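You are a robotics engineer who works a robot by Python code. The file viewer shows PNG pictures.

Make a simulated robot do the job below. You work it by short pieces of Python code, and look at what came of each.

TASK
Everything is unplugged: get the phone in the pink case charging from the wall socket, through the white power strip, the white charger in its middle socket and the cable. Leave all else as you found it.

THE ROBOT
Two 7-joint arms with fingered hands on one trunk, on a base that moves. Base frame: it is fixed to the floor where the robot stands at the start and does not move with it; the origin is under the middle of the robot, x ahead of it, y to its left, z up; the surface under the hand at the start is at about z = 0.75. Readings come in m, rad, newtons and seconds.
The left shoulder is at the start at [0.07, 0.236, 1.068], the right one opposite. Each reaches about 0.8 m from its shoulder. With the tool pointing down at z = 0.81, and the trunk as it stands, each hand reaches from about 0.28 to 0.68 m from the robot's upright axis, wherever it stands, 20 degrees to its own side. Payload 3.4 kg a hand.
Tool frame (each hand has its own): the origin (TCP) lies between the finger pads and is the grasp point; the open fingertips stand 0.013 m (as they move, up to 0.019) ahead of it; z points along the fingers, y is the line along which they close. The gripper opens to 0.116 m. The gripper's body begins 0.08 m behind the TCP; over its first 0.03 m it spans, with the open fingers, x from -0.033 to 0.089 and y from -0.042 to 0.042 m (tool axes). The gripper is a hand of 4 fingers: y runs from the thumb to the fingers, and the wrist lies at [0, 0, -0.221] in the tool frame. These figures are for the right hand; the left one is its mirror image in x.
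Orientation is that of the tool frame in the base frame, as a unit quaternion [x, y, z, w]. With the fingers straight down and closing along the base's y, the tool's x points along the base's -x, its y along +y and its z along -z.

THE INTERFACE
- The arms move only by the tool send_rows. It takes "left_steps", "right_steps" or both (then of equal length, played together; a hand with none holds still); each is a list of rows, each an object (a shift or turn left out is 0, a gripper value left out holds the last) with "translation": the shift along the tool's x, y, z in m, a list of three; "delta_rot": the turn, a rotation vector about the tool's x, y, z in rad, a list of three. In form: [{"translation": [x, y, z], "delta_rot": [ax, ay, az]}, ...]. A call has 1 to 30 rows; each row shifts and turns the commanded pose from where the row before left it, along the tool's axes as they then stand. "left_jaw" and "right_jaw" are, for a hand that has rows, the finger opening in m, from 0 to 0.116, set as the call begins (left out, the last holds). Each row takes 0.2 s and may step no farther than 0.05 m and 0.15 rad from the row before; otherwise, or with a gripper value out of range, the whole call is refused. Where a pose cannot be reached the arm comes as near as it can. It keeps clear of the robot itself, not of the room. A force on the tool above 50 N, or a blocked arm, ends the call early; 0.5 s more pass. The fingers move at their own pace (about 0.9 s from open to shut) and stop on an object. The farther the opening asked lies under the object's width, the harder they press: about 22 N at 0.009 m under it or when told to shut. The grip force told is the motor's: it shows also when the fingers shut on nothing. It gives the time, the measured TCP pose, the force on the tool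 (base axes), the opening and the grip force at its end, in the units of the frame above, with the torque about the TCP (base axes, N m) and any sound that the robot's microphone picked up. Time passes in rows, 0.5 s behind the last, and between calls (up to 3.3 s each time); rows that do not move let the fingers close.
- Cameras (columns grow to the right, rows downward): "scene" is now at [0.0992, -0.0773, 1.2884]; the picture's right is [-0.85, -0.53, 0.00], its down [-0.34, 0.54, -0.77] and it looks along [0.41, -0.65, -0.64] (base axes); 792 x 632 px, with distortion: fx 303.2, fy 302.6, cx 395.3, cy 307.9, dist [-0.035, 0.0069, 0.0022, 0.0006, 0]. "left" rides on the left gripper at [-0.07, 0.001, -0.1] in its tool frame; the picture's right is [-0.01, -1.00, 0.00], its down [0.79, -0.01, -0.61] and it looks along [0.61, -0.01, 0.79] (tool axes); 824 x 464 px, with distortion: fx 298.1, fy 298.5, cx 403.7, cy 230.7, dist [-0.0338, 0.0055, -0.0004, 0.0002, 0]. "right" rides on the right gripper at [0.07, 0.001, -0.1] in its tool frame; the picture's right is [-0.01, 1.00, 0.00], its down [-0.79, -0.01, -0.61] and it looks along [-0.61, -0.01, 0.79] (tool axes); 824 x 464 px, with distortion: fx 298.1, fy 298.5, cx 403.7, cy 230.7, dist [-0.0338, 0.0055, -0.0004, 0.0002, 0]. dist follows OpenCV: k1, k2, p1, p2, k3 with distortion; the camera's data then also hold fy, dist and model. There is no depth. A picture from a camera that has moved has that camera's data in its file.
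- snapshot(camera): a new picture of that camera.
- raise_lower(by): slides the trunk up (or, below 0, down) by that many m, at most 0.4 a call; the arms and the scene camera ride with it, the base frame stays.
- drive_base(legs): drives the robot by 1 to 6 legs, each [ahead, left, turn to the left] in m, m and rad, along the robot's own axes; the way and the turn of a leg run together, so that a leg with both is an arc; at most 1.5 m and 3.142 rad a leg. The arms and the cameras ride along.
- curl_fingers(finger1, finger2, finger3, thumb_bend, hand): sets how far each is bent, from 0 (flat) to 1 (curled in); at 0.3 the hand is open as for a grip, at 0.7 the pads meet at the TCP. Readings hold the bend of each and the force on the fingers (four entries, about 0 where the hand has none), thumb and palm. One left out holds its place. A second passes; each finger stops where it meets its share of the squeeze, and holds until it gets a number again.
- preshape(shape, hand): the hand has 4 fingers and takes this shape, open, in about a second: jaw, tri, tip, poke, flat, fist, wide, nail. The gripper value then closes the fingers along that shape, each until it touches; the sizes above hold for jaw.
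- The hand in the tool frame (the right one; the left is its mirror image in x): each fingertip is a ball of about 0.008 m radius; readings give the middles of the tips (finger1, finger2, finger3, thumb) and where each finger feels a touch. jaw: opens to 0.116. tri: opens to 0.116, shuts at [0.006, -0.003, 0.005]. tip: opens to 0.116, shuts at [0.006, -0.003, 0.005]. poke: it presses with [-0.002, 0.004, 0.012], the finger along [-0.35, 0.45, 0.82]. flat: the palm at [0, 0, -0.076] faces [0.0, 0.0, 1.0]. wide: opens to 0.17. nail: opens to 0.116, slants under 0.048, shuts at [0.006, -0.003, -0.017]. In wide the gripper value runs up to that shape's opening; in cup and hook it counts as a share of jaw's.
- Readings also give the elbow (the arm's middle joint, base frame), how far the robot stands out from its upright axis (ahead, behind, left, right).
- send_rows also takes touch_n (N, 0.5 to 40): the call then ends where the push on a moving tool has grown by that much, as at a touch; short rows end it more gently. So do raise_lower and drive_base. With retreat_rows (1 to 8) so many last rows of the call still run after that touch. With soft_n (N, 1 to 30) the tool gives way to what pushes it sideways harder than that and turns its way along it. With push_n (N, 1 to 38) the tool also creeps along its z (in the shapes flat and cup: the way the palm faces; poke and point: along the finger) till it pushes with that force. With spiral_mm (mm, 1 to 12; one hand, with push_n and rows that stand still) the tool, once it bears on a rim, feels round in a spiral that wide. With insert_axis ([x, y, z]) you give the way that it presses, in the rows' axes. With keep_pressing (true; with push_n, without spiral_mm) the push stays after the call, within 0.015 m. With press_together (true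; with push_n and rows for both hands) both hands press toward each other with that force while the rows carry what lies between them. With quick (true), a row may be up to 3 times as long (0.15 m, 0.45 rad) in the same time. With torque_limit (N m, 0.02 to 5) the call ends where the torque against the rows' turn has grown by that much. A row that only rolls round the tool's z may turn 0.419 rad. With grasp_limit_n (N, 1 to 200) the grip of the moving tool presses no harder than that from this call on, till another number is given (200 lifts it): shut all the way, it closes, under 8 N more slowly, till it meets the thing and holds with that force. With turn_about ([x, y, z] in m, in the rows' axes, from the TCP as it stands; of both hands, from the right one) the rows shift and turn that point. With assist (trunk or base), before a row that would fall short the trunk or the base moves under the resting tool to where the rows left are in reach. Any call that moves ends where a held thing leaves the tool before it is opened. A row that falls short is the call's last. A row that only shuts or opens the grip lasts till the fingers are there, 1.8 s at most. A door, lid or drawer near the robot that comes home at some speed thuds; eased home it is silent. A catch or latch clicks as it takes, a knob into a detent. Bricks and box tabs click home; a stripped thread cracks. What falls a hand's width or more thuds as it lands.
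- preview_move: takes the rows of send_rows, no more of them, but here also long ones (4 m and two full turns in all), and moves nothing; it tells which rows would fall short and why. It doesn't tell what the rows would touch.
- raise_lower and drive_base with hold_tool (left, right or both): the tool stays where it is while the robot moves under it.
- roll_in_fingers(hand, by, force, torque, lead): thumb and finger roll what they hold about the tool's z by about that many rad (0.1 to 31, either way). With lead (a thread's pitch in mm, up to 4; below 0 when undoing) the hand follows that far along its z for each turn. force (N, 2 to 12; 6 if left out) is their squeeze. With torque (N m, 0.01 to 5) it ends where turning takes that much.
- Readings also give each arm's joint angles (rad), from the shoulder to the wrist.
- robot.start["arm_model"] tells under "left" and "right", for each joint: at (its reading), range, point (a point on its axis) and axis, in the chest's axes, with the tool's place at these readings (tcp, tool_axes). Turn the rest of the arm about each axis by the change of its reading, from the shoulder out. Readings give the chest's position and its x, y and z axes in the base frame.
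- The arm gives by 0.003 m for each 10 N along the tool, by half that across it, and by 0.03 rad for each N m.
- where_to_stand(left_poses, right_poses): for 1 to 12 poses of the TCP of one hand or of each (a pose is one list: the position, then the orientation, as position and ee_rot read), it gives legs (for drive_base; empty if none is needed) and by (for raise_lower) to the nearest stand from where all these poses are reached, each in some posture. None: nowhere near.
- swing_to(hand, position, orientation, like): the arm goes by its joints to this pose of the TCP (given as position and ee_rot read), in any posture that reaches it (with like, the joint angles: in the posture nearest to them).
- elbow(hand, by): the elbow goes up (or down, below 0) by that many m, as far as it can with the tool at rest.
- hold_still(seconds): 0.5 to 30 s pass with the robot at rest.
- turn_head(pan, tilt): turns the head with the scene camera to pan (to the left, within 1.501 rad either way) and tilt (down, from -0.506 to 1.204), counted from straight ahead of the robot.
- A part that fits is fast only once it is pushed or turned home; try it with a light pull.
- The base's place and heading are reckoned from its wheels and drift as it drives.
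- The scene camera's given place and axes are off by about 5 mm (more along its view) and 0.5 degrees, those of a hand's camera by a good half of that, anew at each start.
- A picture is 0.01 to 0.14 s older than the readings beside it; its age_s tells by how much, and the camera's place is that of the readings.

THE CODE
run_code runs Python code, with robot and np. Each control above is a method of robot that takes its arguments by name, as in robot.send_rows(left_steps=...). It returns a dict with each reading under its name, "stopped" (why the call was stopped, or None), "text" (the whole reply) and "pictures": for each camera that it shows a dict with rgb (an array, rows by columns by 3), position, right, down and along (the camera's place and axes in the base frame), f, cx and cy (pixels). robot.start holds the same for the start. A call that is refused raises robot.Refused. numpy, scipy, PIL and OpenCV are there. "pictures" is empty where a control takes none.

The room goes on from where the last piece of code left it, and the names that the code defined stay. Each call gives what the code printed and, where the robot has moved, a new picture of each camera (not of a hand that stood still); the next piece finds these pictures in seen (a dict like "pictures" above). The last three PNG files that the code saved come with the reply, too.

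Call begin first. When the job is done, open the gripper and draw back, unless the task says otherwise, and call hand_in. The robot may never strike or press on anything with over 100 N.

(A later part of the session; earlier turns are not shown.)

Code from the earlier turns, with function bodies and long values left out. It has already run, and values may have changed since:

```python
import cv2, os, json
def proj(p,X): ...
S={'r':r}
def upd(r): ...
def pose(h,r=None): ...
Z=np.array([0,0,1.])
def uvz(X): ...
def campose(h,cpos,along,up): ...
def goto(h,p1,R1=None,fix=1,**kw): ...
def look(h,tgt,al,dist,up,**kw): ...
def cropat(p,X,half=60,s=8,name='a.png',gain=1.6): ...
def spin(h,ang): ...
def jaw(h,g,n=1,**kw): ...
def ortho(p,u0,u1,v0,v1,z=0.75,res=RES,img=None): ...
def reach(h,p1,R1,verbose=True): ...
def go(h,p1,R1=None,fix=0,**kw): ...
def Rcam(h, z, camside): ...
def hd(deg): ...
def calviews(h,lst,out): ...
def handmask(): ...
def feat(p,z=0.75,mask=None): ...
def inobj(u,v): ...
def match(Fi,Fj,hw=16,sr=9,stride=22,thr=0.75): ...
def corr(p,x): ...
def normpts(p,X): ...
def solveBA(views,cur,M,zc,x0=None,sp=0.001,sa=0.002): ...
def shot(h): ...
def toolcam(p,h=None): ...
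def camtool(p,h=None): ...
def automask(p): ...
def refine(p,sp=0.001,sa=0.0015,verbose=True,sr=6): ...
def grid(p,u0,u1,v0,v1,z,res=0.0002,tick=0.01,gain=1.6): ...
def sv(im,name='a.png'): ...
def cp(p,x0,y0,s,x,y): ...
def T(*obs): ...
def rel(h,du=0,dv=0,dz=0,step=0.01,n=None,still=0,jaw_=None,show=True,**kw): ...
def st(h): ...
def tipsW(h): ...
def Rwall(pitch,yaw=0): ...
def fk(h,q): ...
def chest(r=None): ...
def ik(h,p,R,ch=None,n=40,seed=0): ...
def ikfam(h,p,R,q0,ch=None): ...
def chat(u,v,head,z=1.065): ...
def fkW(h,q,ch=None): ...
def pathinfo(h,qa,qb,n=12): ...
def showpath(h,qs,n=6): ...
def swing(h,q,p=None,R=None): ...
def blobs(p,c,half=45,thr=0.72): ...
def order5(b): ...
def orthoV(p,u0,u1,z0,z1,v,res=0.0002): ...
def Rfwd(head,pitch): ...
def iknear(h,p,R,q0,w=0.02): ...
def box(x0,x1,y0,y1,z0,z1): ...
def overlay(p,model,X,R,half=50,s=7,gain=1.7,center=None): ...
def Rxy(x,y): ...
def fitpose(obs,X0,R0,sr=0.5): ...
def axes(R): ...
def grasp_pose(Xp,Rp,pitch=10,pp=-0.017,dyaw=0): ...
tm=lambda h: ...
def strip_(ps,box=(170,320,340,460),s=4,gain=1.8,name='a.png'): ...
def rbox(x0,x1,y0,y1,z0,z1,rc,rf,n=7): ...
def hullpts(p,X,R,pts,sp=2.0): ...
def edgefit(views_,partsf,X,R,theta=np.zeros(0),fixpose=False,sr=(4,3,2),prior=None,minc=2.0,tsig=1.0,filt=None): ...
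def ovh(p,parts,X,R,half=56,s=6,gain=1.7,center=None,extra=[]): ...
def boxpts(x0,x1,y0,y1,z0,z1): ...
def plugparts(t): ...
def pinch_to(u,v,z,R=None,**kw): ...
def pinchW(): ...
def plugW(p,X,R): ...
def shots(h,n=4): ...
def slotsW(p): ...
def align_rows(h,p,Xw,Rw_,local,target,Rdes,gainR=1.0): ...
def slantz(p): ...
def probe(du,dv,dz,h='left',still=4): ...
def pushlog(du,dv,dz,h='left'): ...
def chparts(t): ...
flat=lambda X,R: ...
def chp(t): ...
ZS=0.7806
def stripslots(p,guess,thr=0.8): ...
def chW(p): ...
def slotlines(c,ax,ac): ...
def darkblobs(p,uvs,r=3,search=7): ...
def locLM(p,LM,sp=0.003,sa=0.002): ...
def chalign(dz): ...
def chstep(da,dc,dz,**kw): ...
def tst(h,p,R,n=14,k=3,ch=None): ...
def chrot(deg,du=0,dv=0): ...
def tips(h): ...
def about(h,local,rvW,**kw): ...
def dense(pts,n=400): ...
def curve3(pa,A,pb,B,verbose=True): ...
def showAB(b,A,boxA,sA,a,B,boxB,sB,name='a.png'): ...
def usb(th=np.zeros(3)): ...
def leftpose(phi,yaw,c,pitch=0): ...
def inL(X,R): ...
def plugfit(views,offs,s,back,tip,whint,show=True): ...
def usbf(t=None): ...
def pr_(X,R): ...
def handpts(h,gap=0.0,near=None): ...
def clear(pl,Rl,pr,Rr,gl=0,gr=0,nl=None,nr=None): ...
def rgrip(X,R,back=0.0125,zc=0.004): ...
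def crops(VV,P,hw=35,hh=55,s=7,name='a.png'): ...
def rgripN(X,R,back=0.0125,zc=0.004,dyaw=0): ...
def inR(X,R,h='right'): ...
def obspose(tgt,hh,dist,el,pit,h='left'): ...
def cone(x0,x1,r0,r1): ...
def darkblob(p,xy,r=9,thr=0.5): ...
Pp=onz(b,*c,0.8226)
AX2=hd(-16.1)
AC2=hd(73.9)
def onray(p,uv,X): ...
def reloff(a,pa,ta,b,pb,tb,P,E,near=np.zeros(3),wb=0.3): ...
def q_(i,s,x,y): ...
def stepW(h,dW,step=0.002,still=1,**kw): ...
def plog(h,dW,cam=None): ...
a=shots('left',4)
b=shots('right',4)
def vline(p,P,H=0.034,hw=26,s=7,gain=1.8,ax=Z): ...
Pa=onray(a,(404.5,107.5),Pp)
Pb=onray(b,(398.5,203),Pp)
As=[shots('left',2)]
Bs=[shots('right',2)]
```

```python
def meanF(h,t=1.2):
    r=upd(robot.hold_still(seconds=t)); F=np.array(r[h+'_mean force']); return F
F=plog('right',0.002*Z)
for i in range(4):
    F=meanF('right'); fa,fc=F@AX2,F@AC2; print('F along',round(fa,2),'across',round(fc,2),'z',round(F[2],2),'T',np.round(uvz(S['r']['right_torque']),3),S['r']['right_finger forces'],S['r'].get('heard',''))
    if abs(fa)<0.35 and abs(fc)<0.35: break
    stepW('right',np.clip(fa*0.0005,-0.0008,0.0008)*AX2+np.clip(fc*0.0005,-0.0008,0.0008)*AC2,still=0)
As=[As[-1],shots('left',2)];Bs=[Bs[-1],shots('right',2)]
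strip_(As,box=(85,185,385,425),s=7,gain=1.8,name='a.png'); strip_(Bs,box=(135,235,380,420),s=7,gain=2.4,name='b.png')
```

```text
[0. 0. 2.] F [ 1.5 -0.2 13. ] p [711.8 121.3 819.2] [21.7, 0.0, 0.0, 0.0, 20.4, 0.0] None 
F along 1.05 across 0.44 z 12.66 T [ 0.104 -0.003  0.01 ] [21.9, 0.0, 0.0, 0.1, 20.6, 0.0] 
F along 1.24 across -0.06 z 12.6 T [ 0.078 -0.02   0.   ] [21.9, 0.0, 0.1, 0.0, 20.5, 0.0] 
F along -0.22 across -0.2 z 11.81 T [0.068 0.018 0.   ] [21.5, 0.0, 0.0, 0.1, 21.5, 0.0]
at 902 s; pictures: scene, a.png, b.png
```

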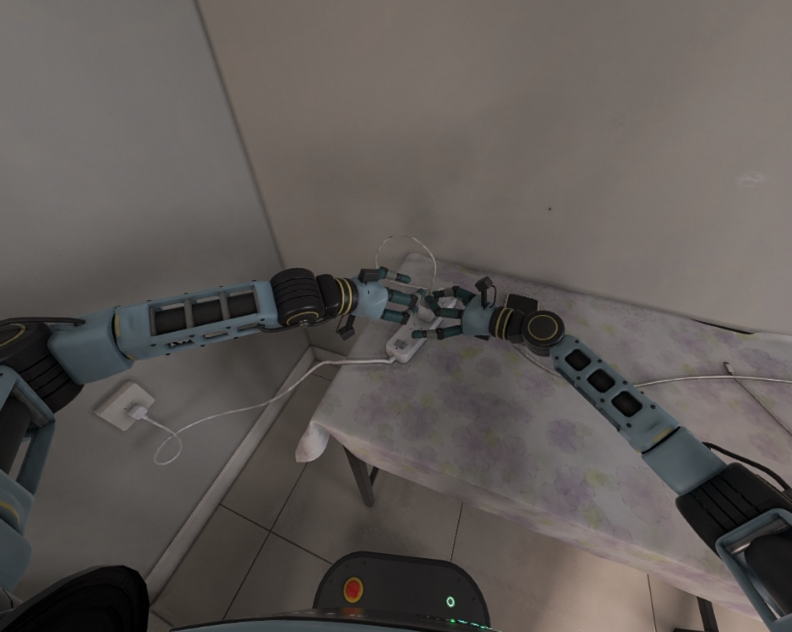

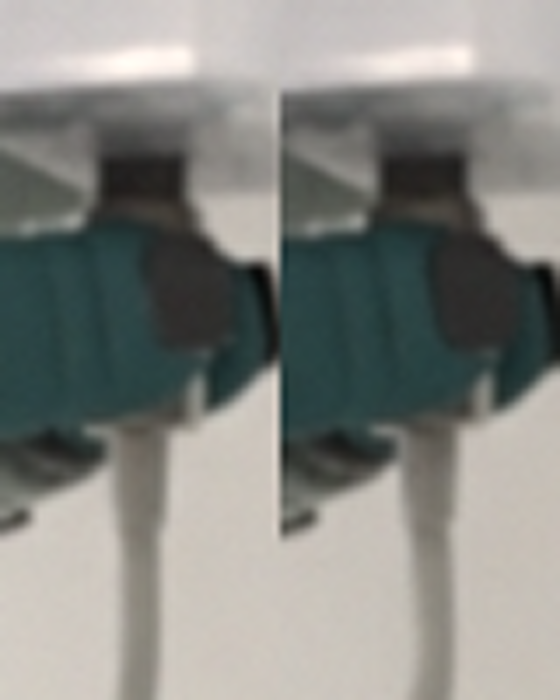

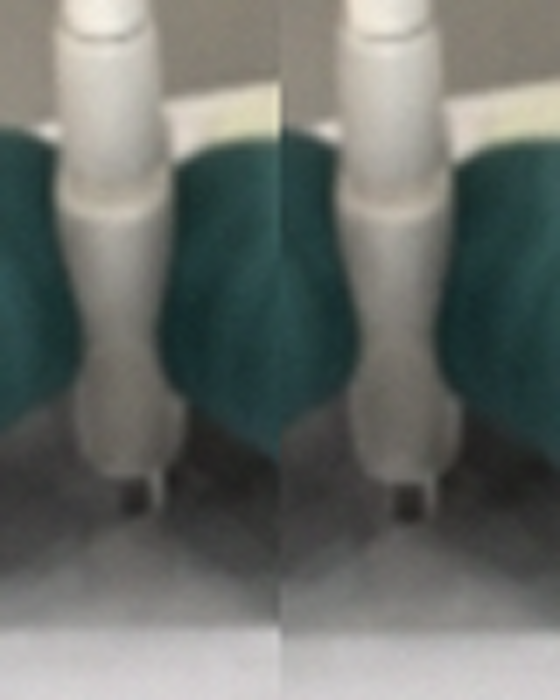

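```python
As=As[-1:];Bs=Bs[-1:]
for i in range(3):
    F=plog('right',-0.0012*Z-(0.0005 if i==0 else 0)*AC2+0.0002*AX2); As.append(shots('left',2)); Bs.append(shots('right',2))
    if 'heard' in S['r']: break
strip_(As,box=(85,185,385,425),s=7,gain=1.8,name='a.png'); strip_(Bs,box=(135,235,380,420),s=7,gain=2.4,name='b.png'); st('right')
```

```text
[ 0.1 -0.5 -1.2] F [ 0.7 -0.2 13.5] p [712.2 121.9 818.5] [21.8, 0.1, 0.0, 0.1, 21.2, 0.0] None 
[ 0.2 -0.1 -1.2] F [ 0.3  0.8 15.4] p [712.  120.8 818.2] [21.2, 0.0, 0.1, 0.1, 21.6, 0.0] None 
[ 0.2 -0.1 -1.2] F [-0.2  0.8 17.3] p [712.4 121.2 817.8] [20.8, 0.0, 0.0, 0.0, 22.0, 0.0] None 
right uvz=[712.4 121.2 817.8] F=[-0.2  0.8 17.3] T=[ 0.11  0.02 -0.01] gap=0.0003 gf=21.1 ff=[20.8, 0.0, 0.0, 0.0, 22.0, 0.0] stop=None
     right_touch : [[0.0193, 0.0006, 0.0041], None, None, [0.0188, -0.0056, 0.0041]]
at 905 s; pictures: scene, a.png, b.png
```

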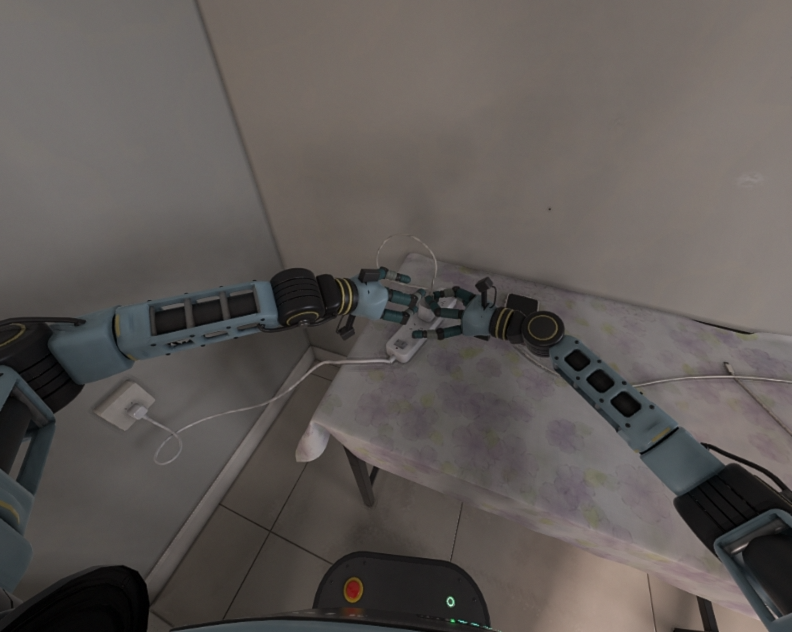

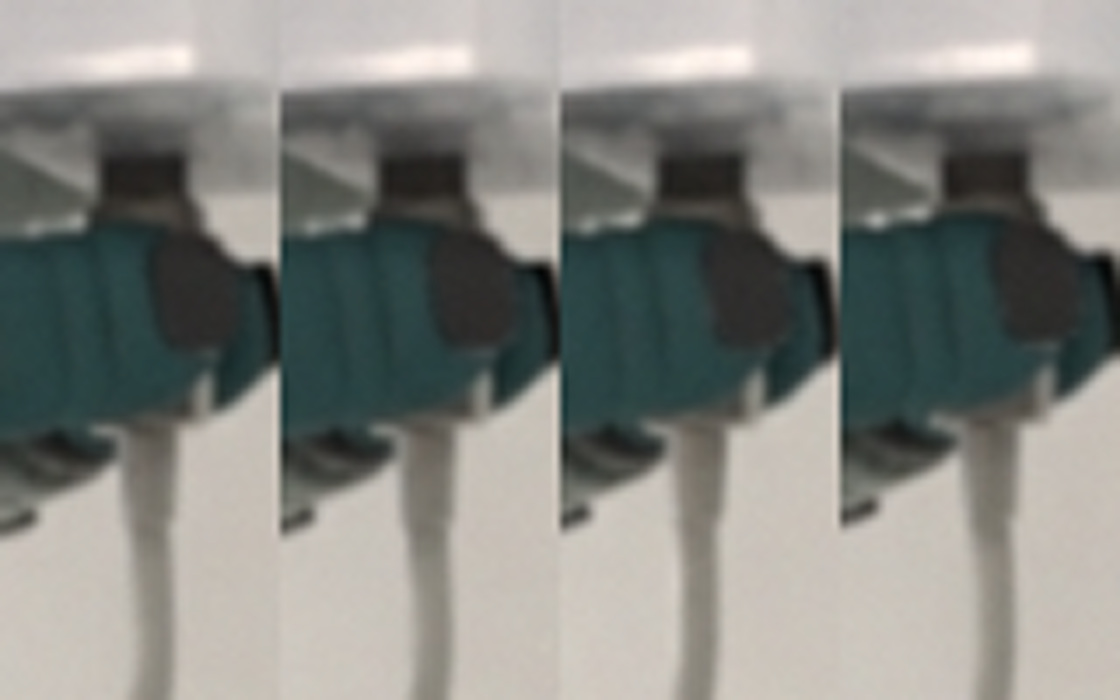

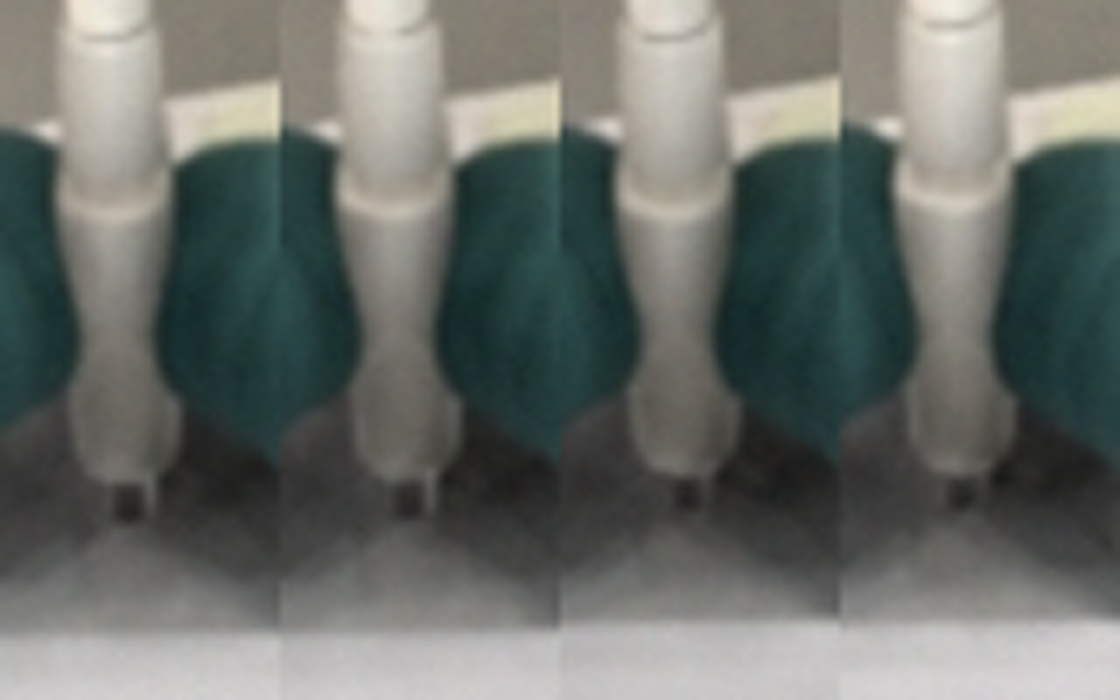

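```python
As=As[-1:];Bs=Bs[-1:]
F=plog('right',0.002*Z-0.0003*AC2)
p,R=pose('right'); rv=R.inv().apply([0,0,np.radians(3)])
upd(robot.send_rows(right_steps=[{'delta_rot':(rv/3).tolist()}]*3+[{}]*2,turn_about=[0.005,-0.002,0.004])); st('right'); As.append(shots('left',2)); Bs.append(shots('right',2))
r=stepW('right',-0.006*Z,step=0.003,still=0); st('right'); As.append(shots('left',2)); Bs.append(shots('right',2))
F=plog('right',0.002*Z); As.append(shots('left',2)); Bs.append(shots('right',2))
strip_(As,box=(85,185,385,425),s=7,gain=1.8,name='a.png'); strip_(Bs,box=(135,235,380,420),s=7,gain=2.4,name='b.png')
```

```text
[-0.1 -0.3  2. ] F [-0.6  1.  14.8] p [712.4 120.8 817.9] [20.7, 0.0, 0.0, 0.0, 21.7, 0.0] None 
right uvz=[714.3 121.5 817.7] F=[-0.5  0.6 14.2] T=[ 0.14 -0.    0.  ] gap=0.0004 gf=20.9 ff=[21.0, 0.1, 0.0, 0.1, 21.7, 0.1] stop=None
     right_touch : [[0.0184, 0.0014, 0.0041], None, None, [0.019, -0.0053, 0.004]]
right uvz=[712.8 122.2 811.9] F=[ 1.5  1.3 12. ] T=[ 0.13 -0.04 -0.02] gap=0.0004 gf=25.2 ff=[28.9, 0.0, 0.0, 0.0, 21.8, 0.0] stop=None
     right_touch : [[0.0165, 0.0019, 0.0052], None, None, [0.0193, -0.0055, 0.0045]]
[0. 0. 2.] F [0.3 0.4 9.9] p [712.4 122.  812.1] [25.5, 0.1, 0.0, 0.0, 19.6, 0.1] None
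at 910 s; pictures: scene, right, a.png, b.png
```

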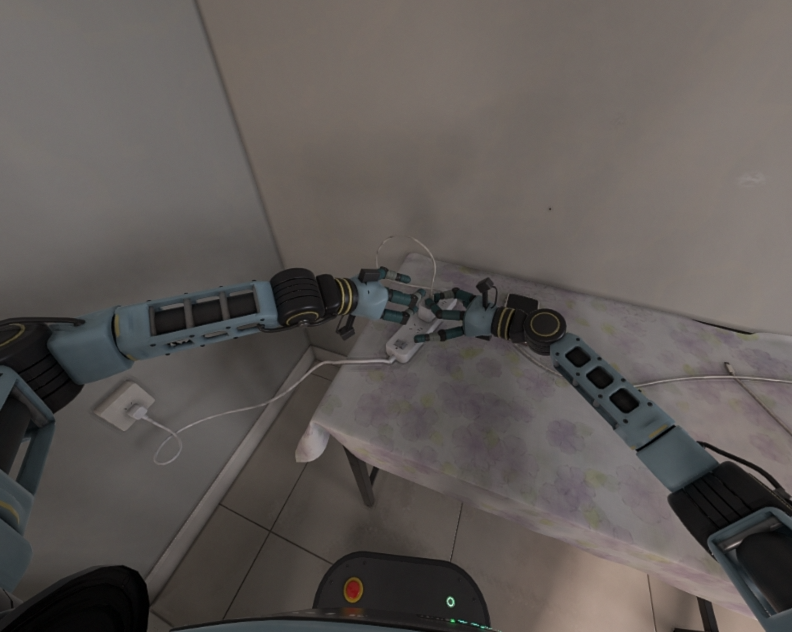

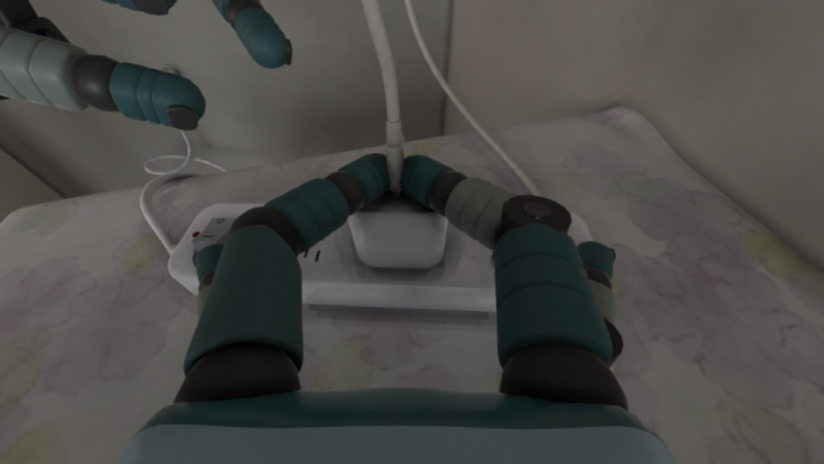

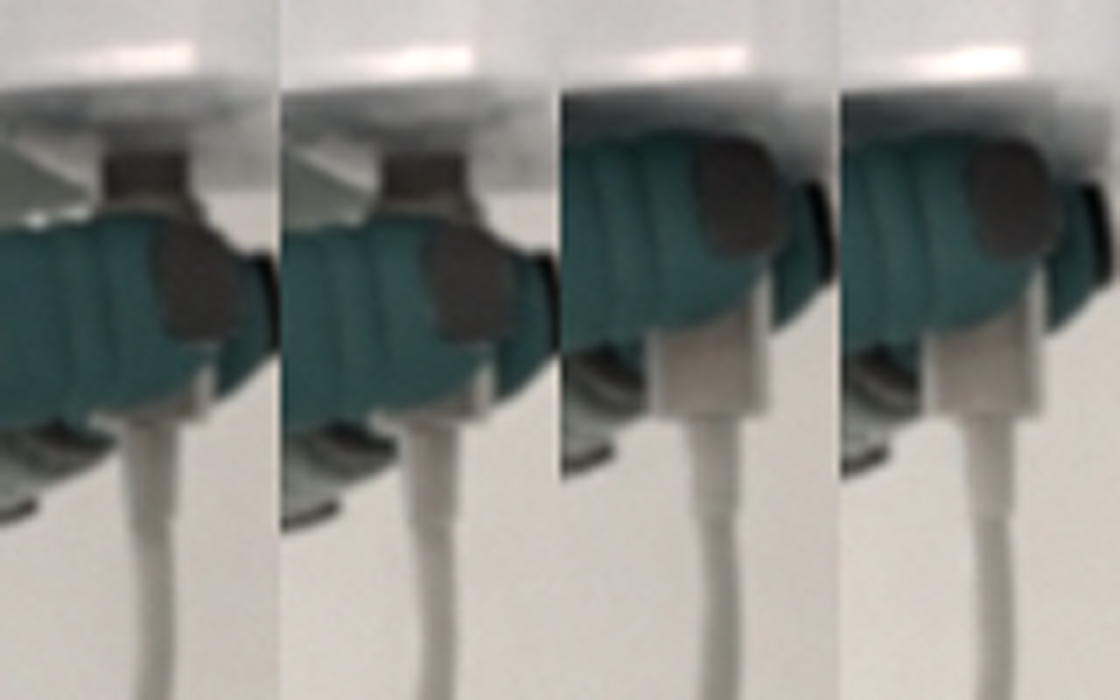

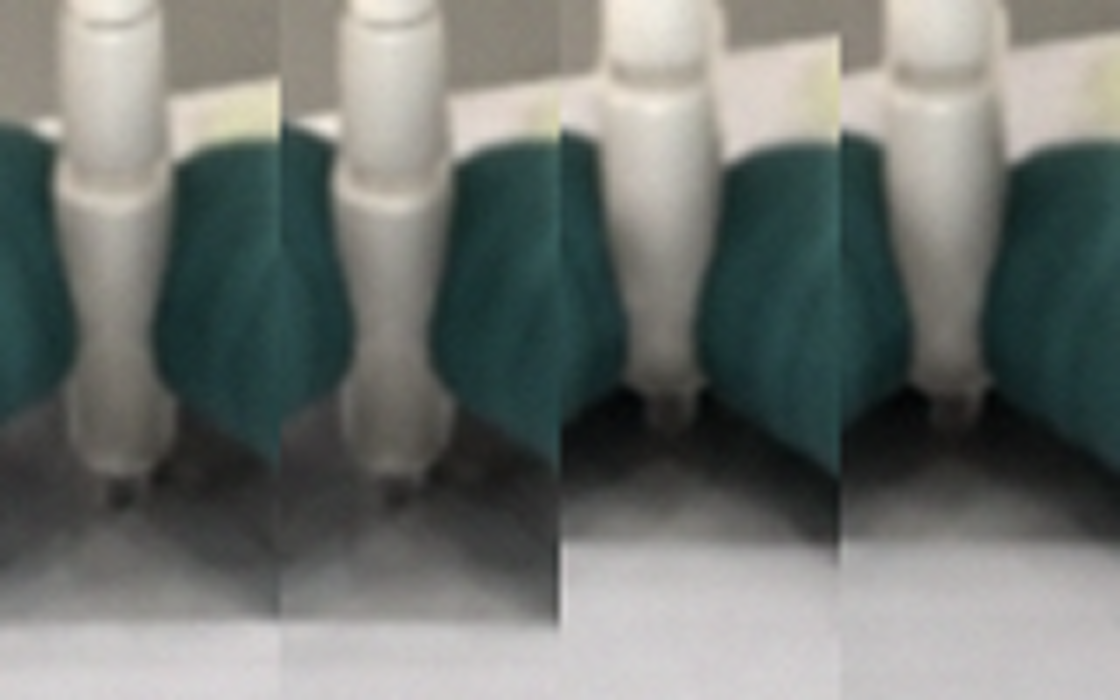

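```python
for i in range(5):
    F=plog('right',0.0015*Z)
    if F[2]<2.5: break
As=[shots('left',2)];Bs=[shots('right',2)]; tips('right')
upd(robot.curl_fingers(finger1=0.66,thumb_bend=0.63,hand='right')); tips('right'); st('right'); As.append(shots('left',2)); Bs.append(shots('right',2))
upd(robot.hold_still(seconds=3)); As.append(shots('left',2)); Bs.append(shots('right',2))
strip_(As,box=(85,185,380,430),s=7,gain=1.8,name='a.png'); strip_(Bs,box=(115,215,370,420),s=7,gain=2.4,name='b.png')
```

```text
[0.  0.  1.5] F [-0.1  0.2  6.6] p [712.4 122.  812.2] [22.3, 0.0, 0.1, 0.0, 19.5, 0.0] None 
[0.  0.  1.5] F [0.5 0.8 3.6] p [712.3 122.  812.4] [20.7, 0.0, 0.1, 0.0, 19.2, 0.0] None 
[0.  0.  1.5] F [0.1 0.3 0.7] p [712.6 119.7 813. ] [19.4, 0.0, 0.0, 0.1, 18.9, 0.1] None 
right fingers [0.71, 0.11, 0.09, 0.68] [[19.1, 5.1, 2.8], [-19.1, 82.8, -4.6], [-19.1, -83.4, -5.1], [18.5, -10.4, 3.7]] gf 19.1 [19.4, 0.0, 0.0, 0.1, 18.9, 0.1]
right fingers [0.68, 0.11, 0.09, 0.64] [[19.4, 11.3, 4.4], [-19.1, 82.8, -4.6], [-19.1, -83.4, -5.1], [18.8, -17.9, 5.1]] gf 0.2 [0.7, 0.0, 0.0, 0.0, 0.2, 0.0]
right uvz=[713.7 119.6 812.2] F=[0.1 0.1 0.8] T=[-0.01  0.01  0.  ] gap=0.014 gf=0.2 ff=[0.7, 0.0, 0.0, 0.0, 0.2, 0.0] stop=None
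     right_touch : [[0.0124, 0.0119, 0.0061], None, None, None]
at 918 s; pictures: scene, right, a.png, b.png
```

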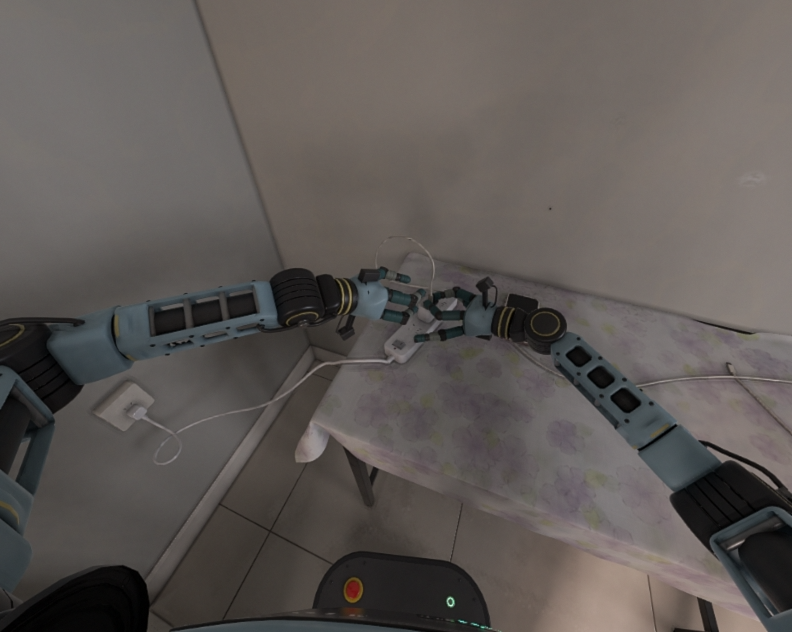

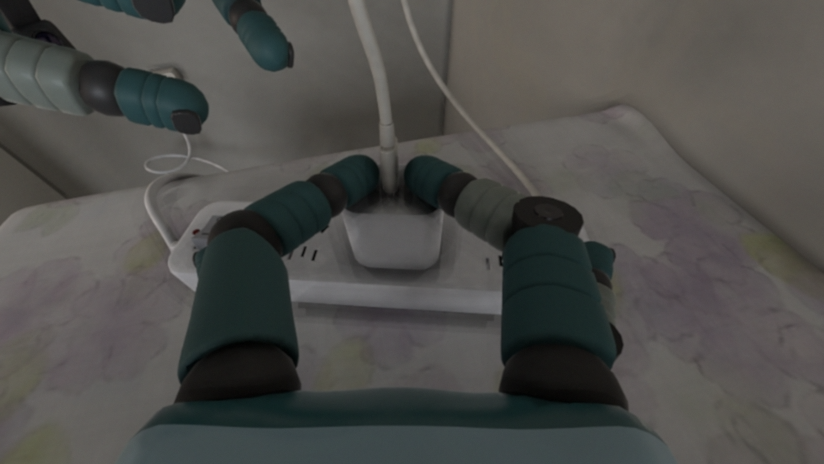

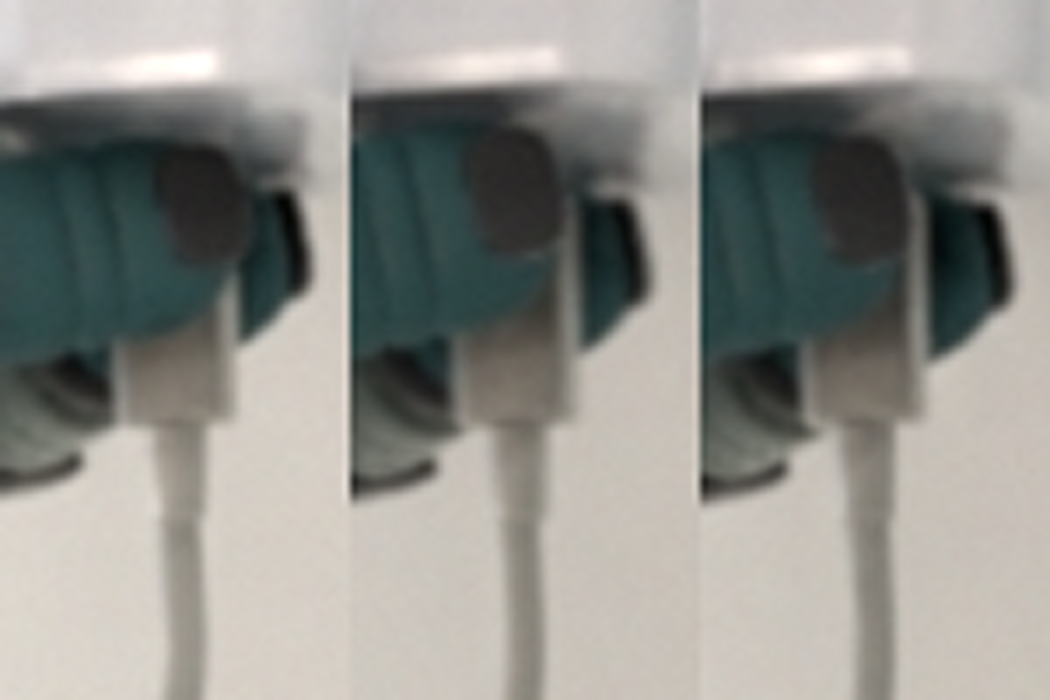

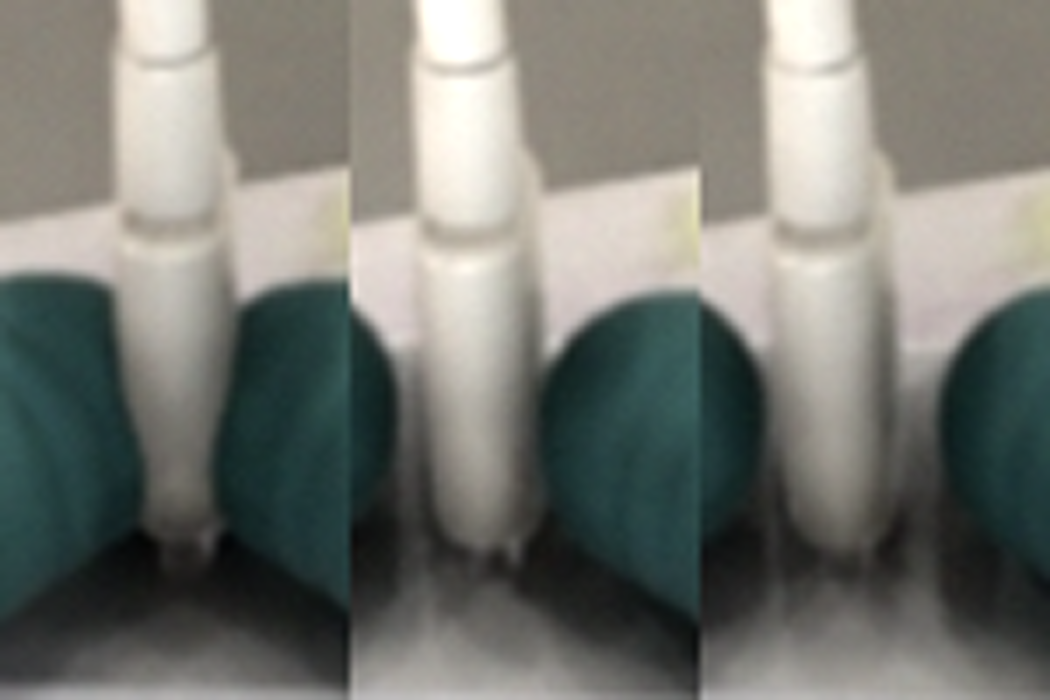

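```python
stepW('right',0.004*Z); p,R=pose('right')
go('right',p-0.09*AC2+0.012*Z,R,step=0.008)
upd(robot.preshape(shape='jaw',hand='right')); jaw('right',0.116,n=1,grasp_limit_n=200)
zl=AX2*np.cos(np.radians(40))-Z*np.sin(np.radians(40)); RP=Rcam('left',zl,-Z); NL=np.array([-0.019,0,0.004])
Gp=Pa+0.0297*Z; pp=Gp-RP.apply(NL); tst('left',pp,RP,n=10,k=3)
print(clear(pp,RP,*pose('right'),gl=0.116,gr=0.116,nl=0.03))
go('left',pp-0.045*AX2+0.005*Z,RP,step=0.008,astep=0.05); print(S['r']['left_joint angles'])
a=shots('left',4); b=shots('right',4); OFF=crops([a,b],Pa+0.015*Z,hw=36,hh=50,s=7)
```

```text
right at [0.6883 0.0346 0.828 ] err mm [ 0.9  0.  -1.7] ang [ 0.001 -0.003  0.   ] F [0.6, -0.5, 0.0] stop None
    [(0.64, [0.8, 0.2, -0.9, 1.7, 0.5, -1.2, -1.1], [0.33, 0.34, 0.9]), (0.61, [0.8, 0.2, -0.8, 1.7, 0.4, -1.2, -1.2], [0.33, 0.33, 0.89]), (0.19, [0.8, 0.2, -0.9, 1.7, -2.7, 1.2, 2.0], [0.33, 0.34, 0.9])]
(35, [-19.0, 53.0, -42.0], [19.0, -66.0, 5.0])
left at [0.6776 0.1375 0.8749] err mm [0.4 1.6 0. ] ang [0.006 0.005 0.002] F [0.1, -0.5, -0.1] stop None
[1.295, 0.583, -1.429, 1.897, -2.464, 1.028, 2.499]
[(366, 110), (367, 37)] panel 504
at 925 s; pictures: scene, right, left, a.png
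```

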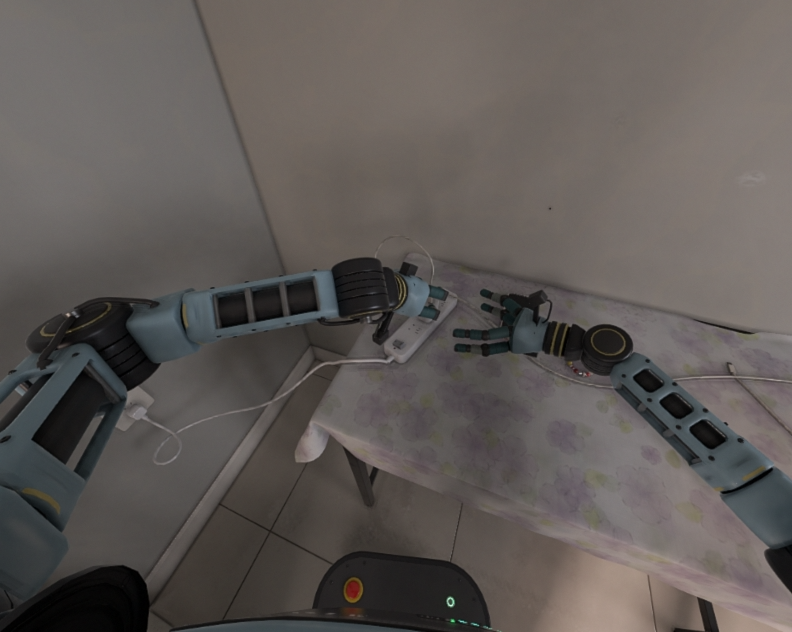

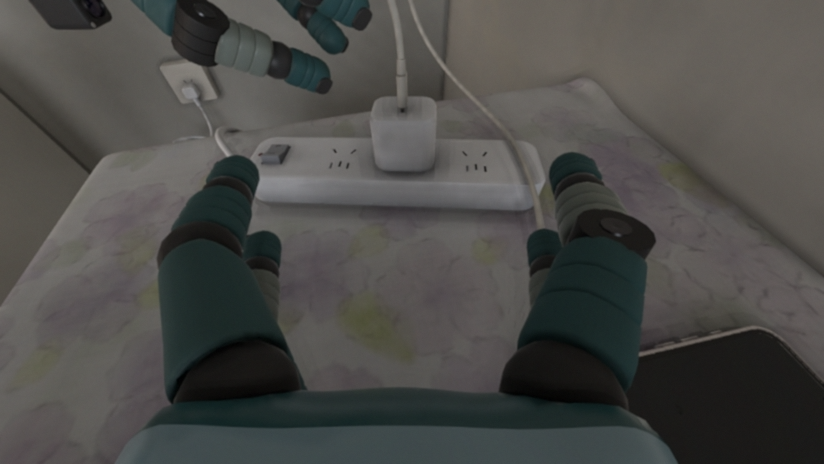

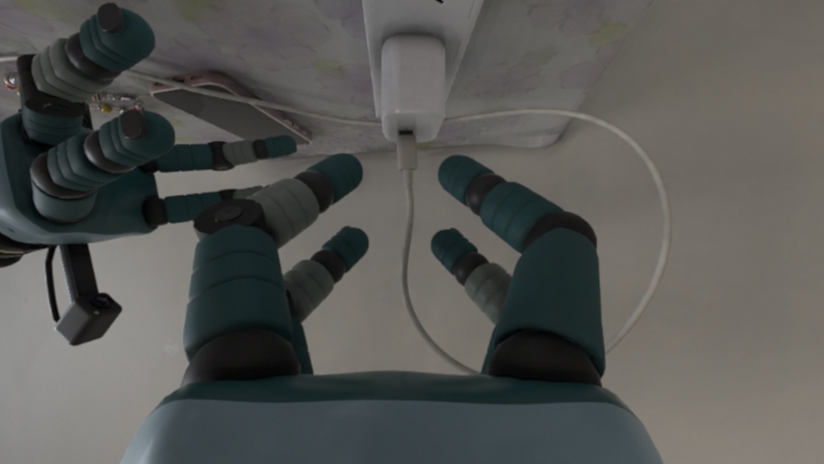

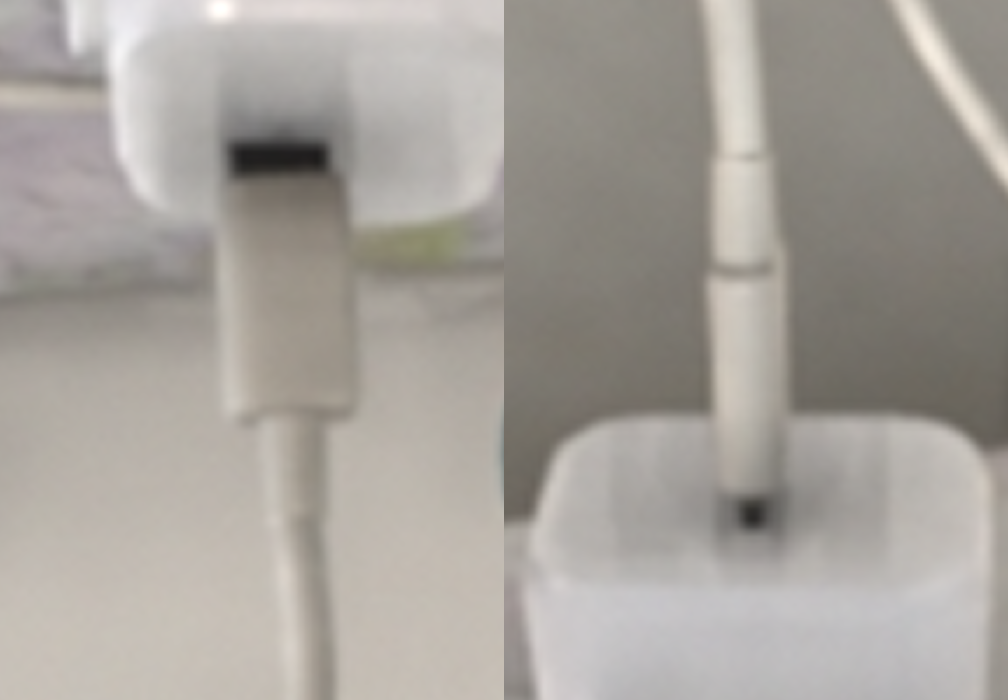

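```python
Xs=T(cp(a,*OFF[0],7,296,518),cp(b,*OFF[1],7,238,152)); Xs=onray(a,cp(a,*OFF[0],7,296,518)[1:],Xs); print(uvz(Xs))
jaw('left',0.024,n=3,grasp_limit_n=200)
for i in range(2): upd(robot.curl_fingers(finger2=0.3,finger3=0.3,hand='left'))
tips('left')
pp=Xs+0.0015*Z-RP.apply(NL)
go('left',pp-0.015*AX2,RP,step=0.006,touch_n=3); go('left',pp,RP,step=0.004,touch_n=3)
a=shots('left',4); b=shots('right',4); OFF=crops([a,b],Xs-0.01*Z,hw=50,hh=50,s=7); print(tipsW('left'))
```

```text
[711.  129.8 852.2] [(np.float64(0.7), np.float64(1.8)), (np.float64(-0.3), np.float64(2.1))]
[0.7107 0.1294 0.8513]
left fingers [0.62, 0.3, 0.3, 0.62] [[-18.8, 19.5, 5.2], [20.1, 65.6, 4.9], [19.2, -65.8, 5.2], [-19.4, -20.6, 4.8]] gf 0.0 [0.0, 0.1, 0.0, 0.1, 0.0, 0.0]
left at [0.7067 0.13   0.8679] err mm [ 1.6 -1.1 -2. ] ang [-0.    -0.001 -0.007] F [0.0, 0.6, -0.2] stop None
left at [0.7166 0.1266 0.8688] err mm [-3.  -0.3 -1.1] ang [-0.003 -0.002  0.008] F [1.0, 0.2, 0.1] stop None
[(359, 95), (350, 30)] panel 700
[[703.2 110.3 851. ]
 [711.9  58.8 881.1]
 [750.9 185.  880.4]
 [714.  149.  851. ]]
at 932 s; pictures: scene, left, a.png
```

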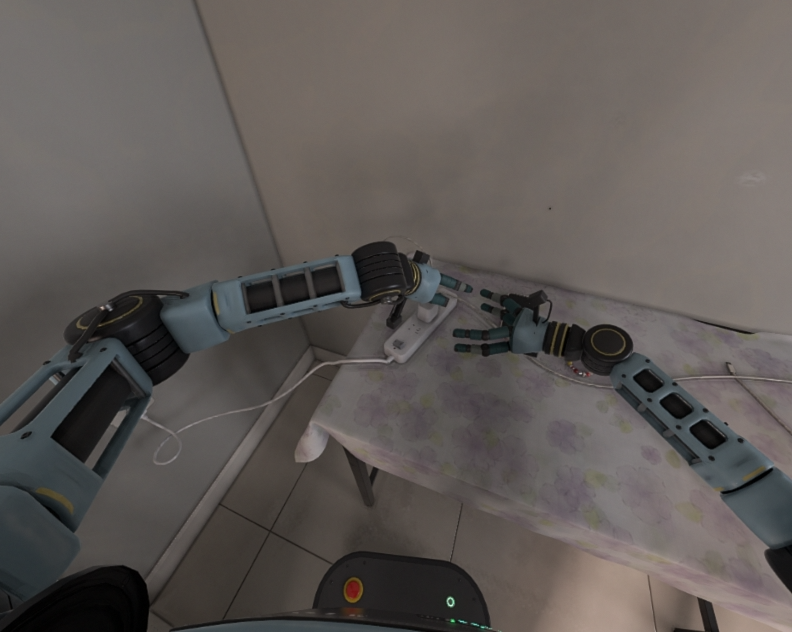

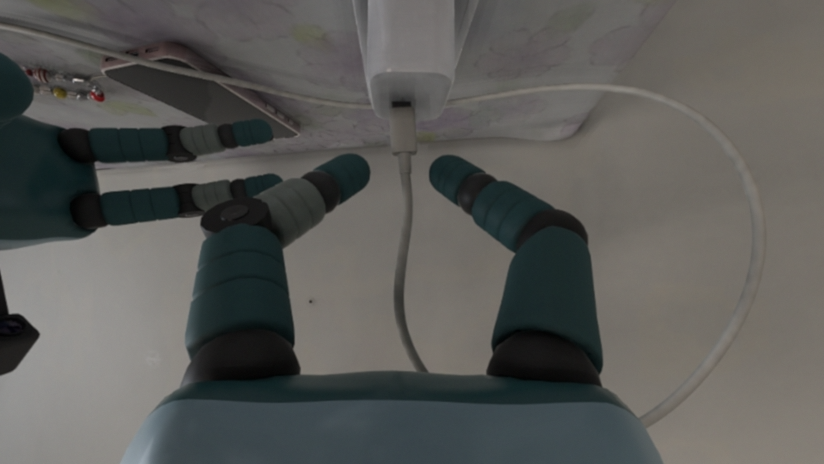

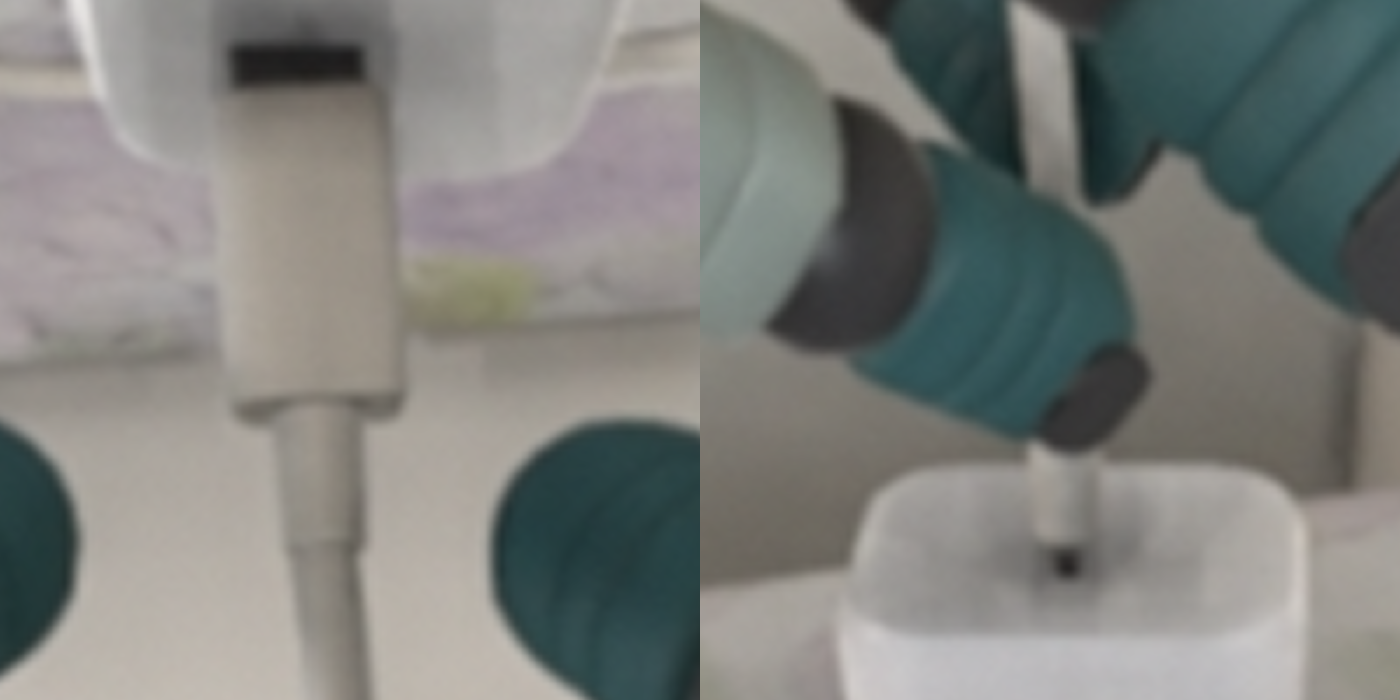

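```python
stepW('left',0.0025*AX2+0.002*AC2+0.001*Z,still=2); As=[shots('left',2)]; Bs=[shots('right',2)]
upd(robot.curl_fingers(finger1=0.9,thumb_bend=0.9,hand='left')); tips('left'); st('left'); print(tipsW('left'))
As.append(shots('left',2)); Bs.append(shots('right',2))
strip_(As,box=(85,205,355,445),s=6,gain=1.8,name='a.png'); strip_(Bs,box=(30,130,360,440),s=7,gain=2.0,name='b.png')
```

```text
left fingers [0.66, 0.3, 0.3, 0.83] [[-19.0, 13.8, 3.1], [19.2, 66.3, 3.3], [19.2, -65.8, 5.2], [-19.1, 6.6, -3.5]] gf 0.0 [0.1, 0.1, 0.0, 0.0, 0.1, 0.0]
left uvz=[719.4 127.1 871.2] F=[-0.3  0.1  0. ] T=[ 0.02 -0.08  0.01] gap=0.0001 gf=0.0 ff=[0.1, 0.1, 0.0, 0.0, 0.1, 0.0] stop=None
[[706.1 116.8 854.6]
 [714.8  59.3 883.5]
 [753.8 185.5 882.9]
 [703.2 125.1 858.8]]
at 937 s; pictures: scene, left, a.png, b.png
```

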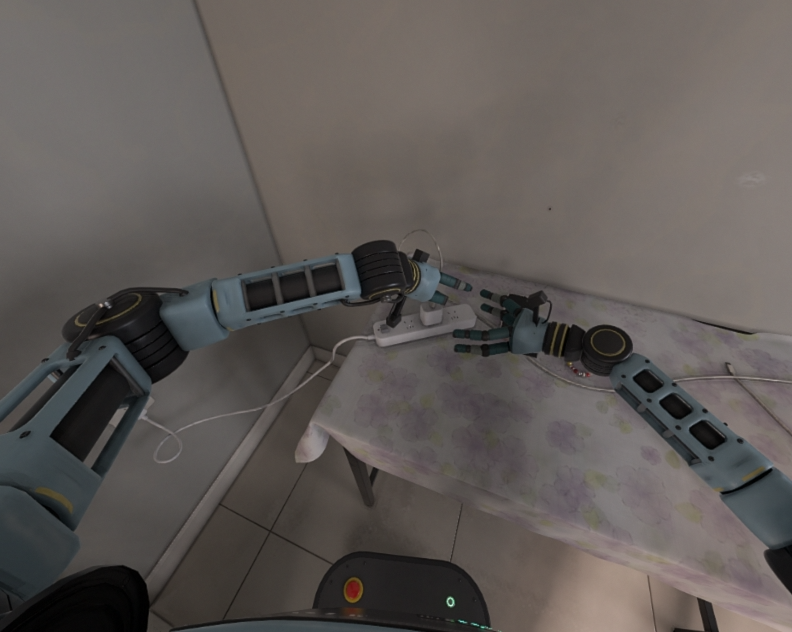

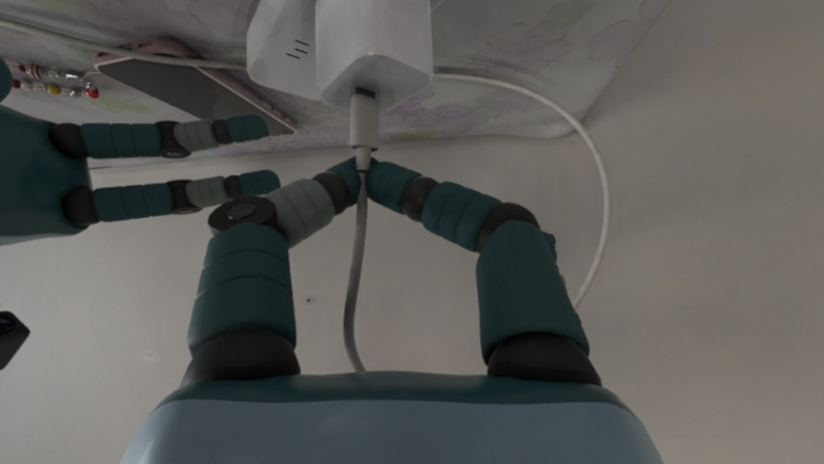

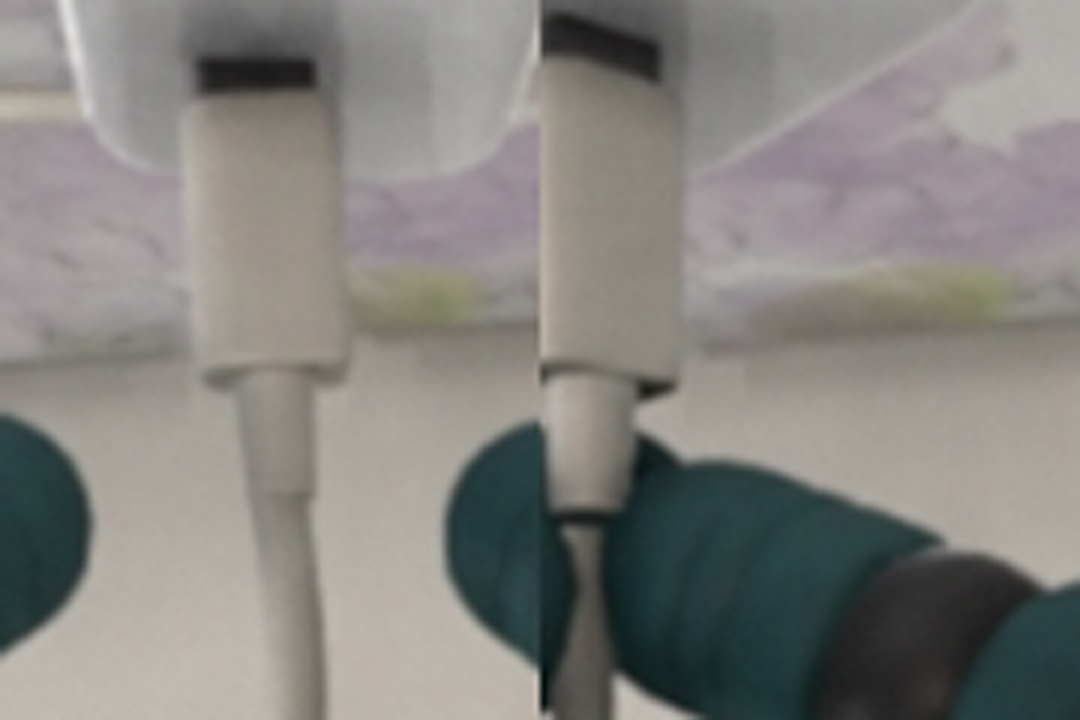

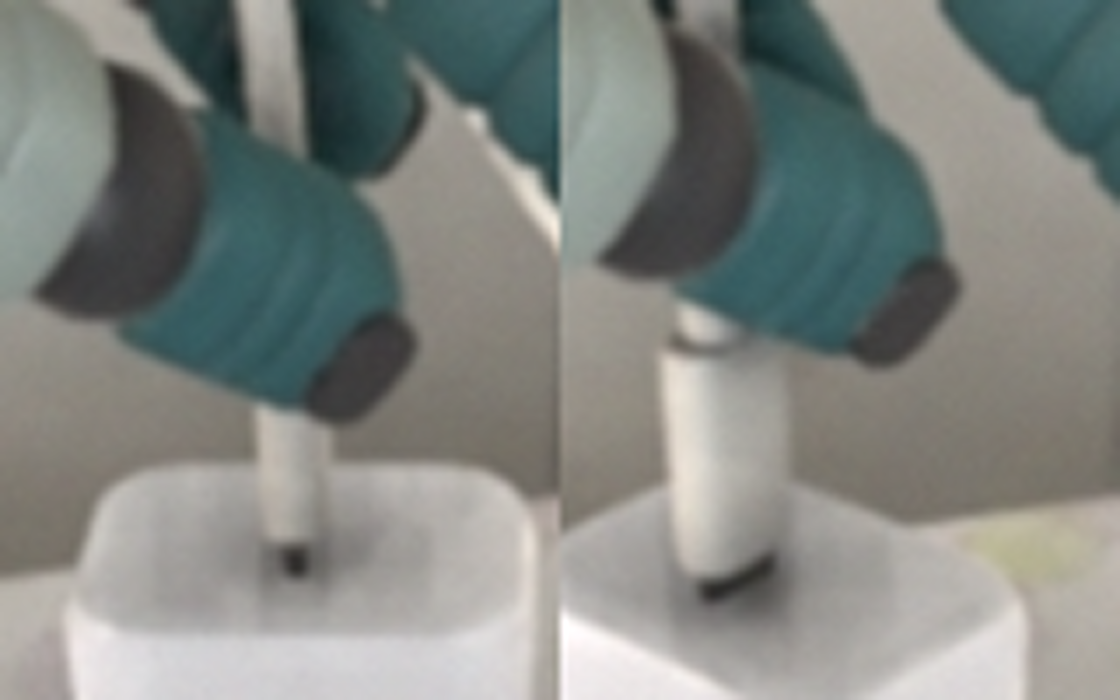

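```python
s1=shot('scene'); b1=shot('right'); upd(robot.hold_still(seconds=2)); s2=shot('scene'); b2=shot('right'); st('left')
sv(np.hstack([grid(s2,0.55,0.85,-0.02,0.30,ZS,res=0.0005,tick=0.05),grid(b2,0.55,0.85,-0.02,0.30,ZS,res=0.0005,tick=0.05)]),'a.png')
sv(np.vstack([b1['rgb'][:232],b2['rgb'][:232]]),'b.png')
```

```text
left uvz=[719.8 127.4 871.4] F=[-0.2  0.5 -0.1] T=[ 0.   -0.08 -0.03] gap=0.0001 gf=0.0 ff=[0.1, 0.0, 0.0, 0.0, 0.1, 0.0] stop=None
at 939 s; pictures: scene, a.png, b.png
```

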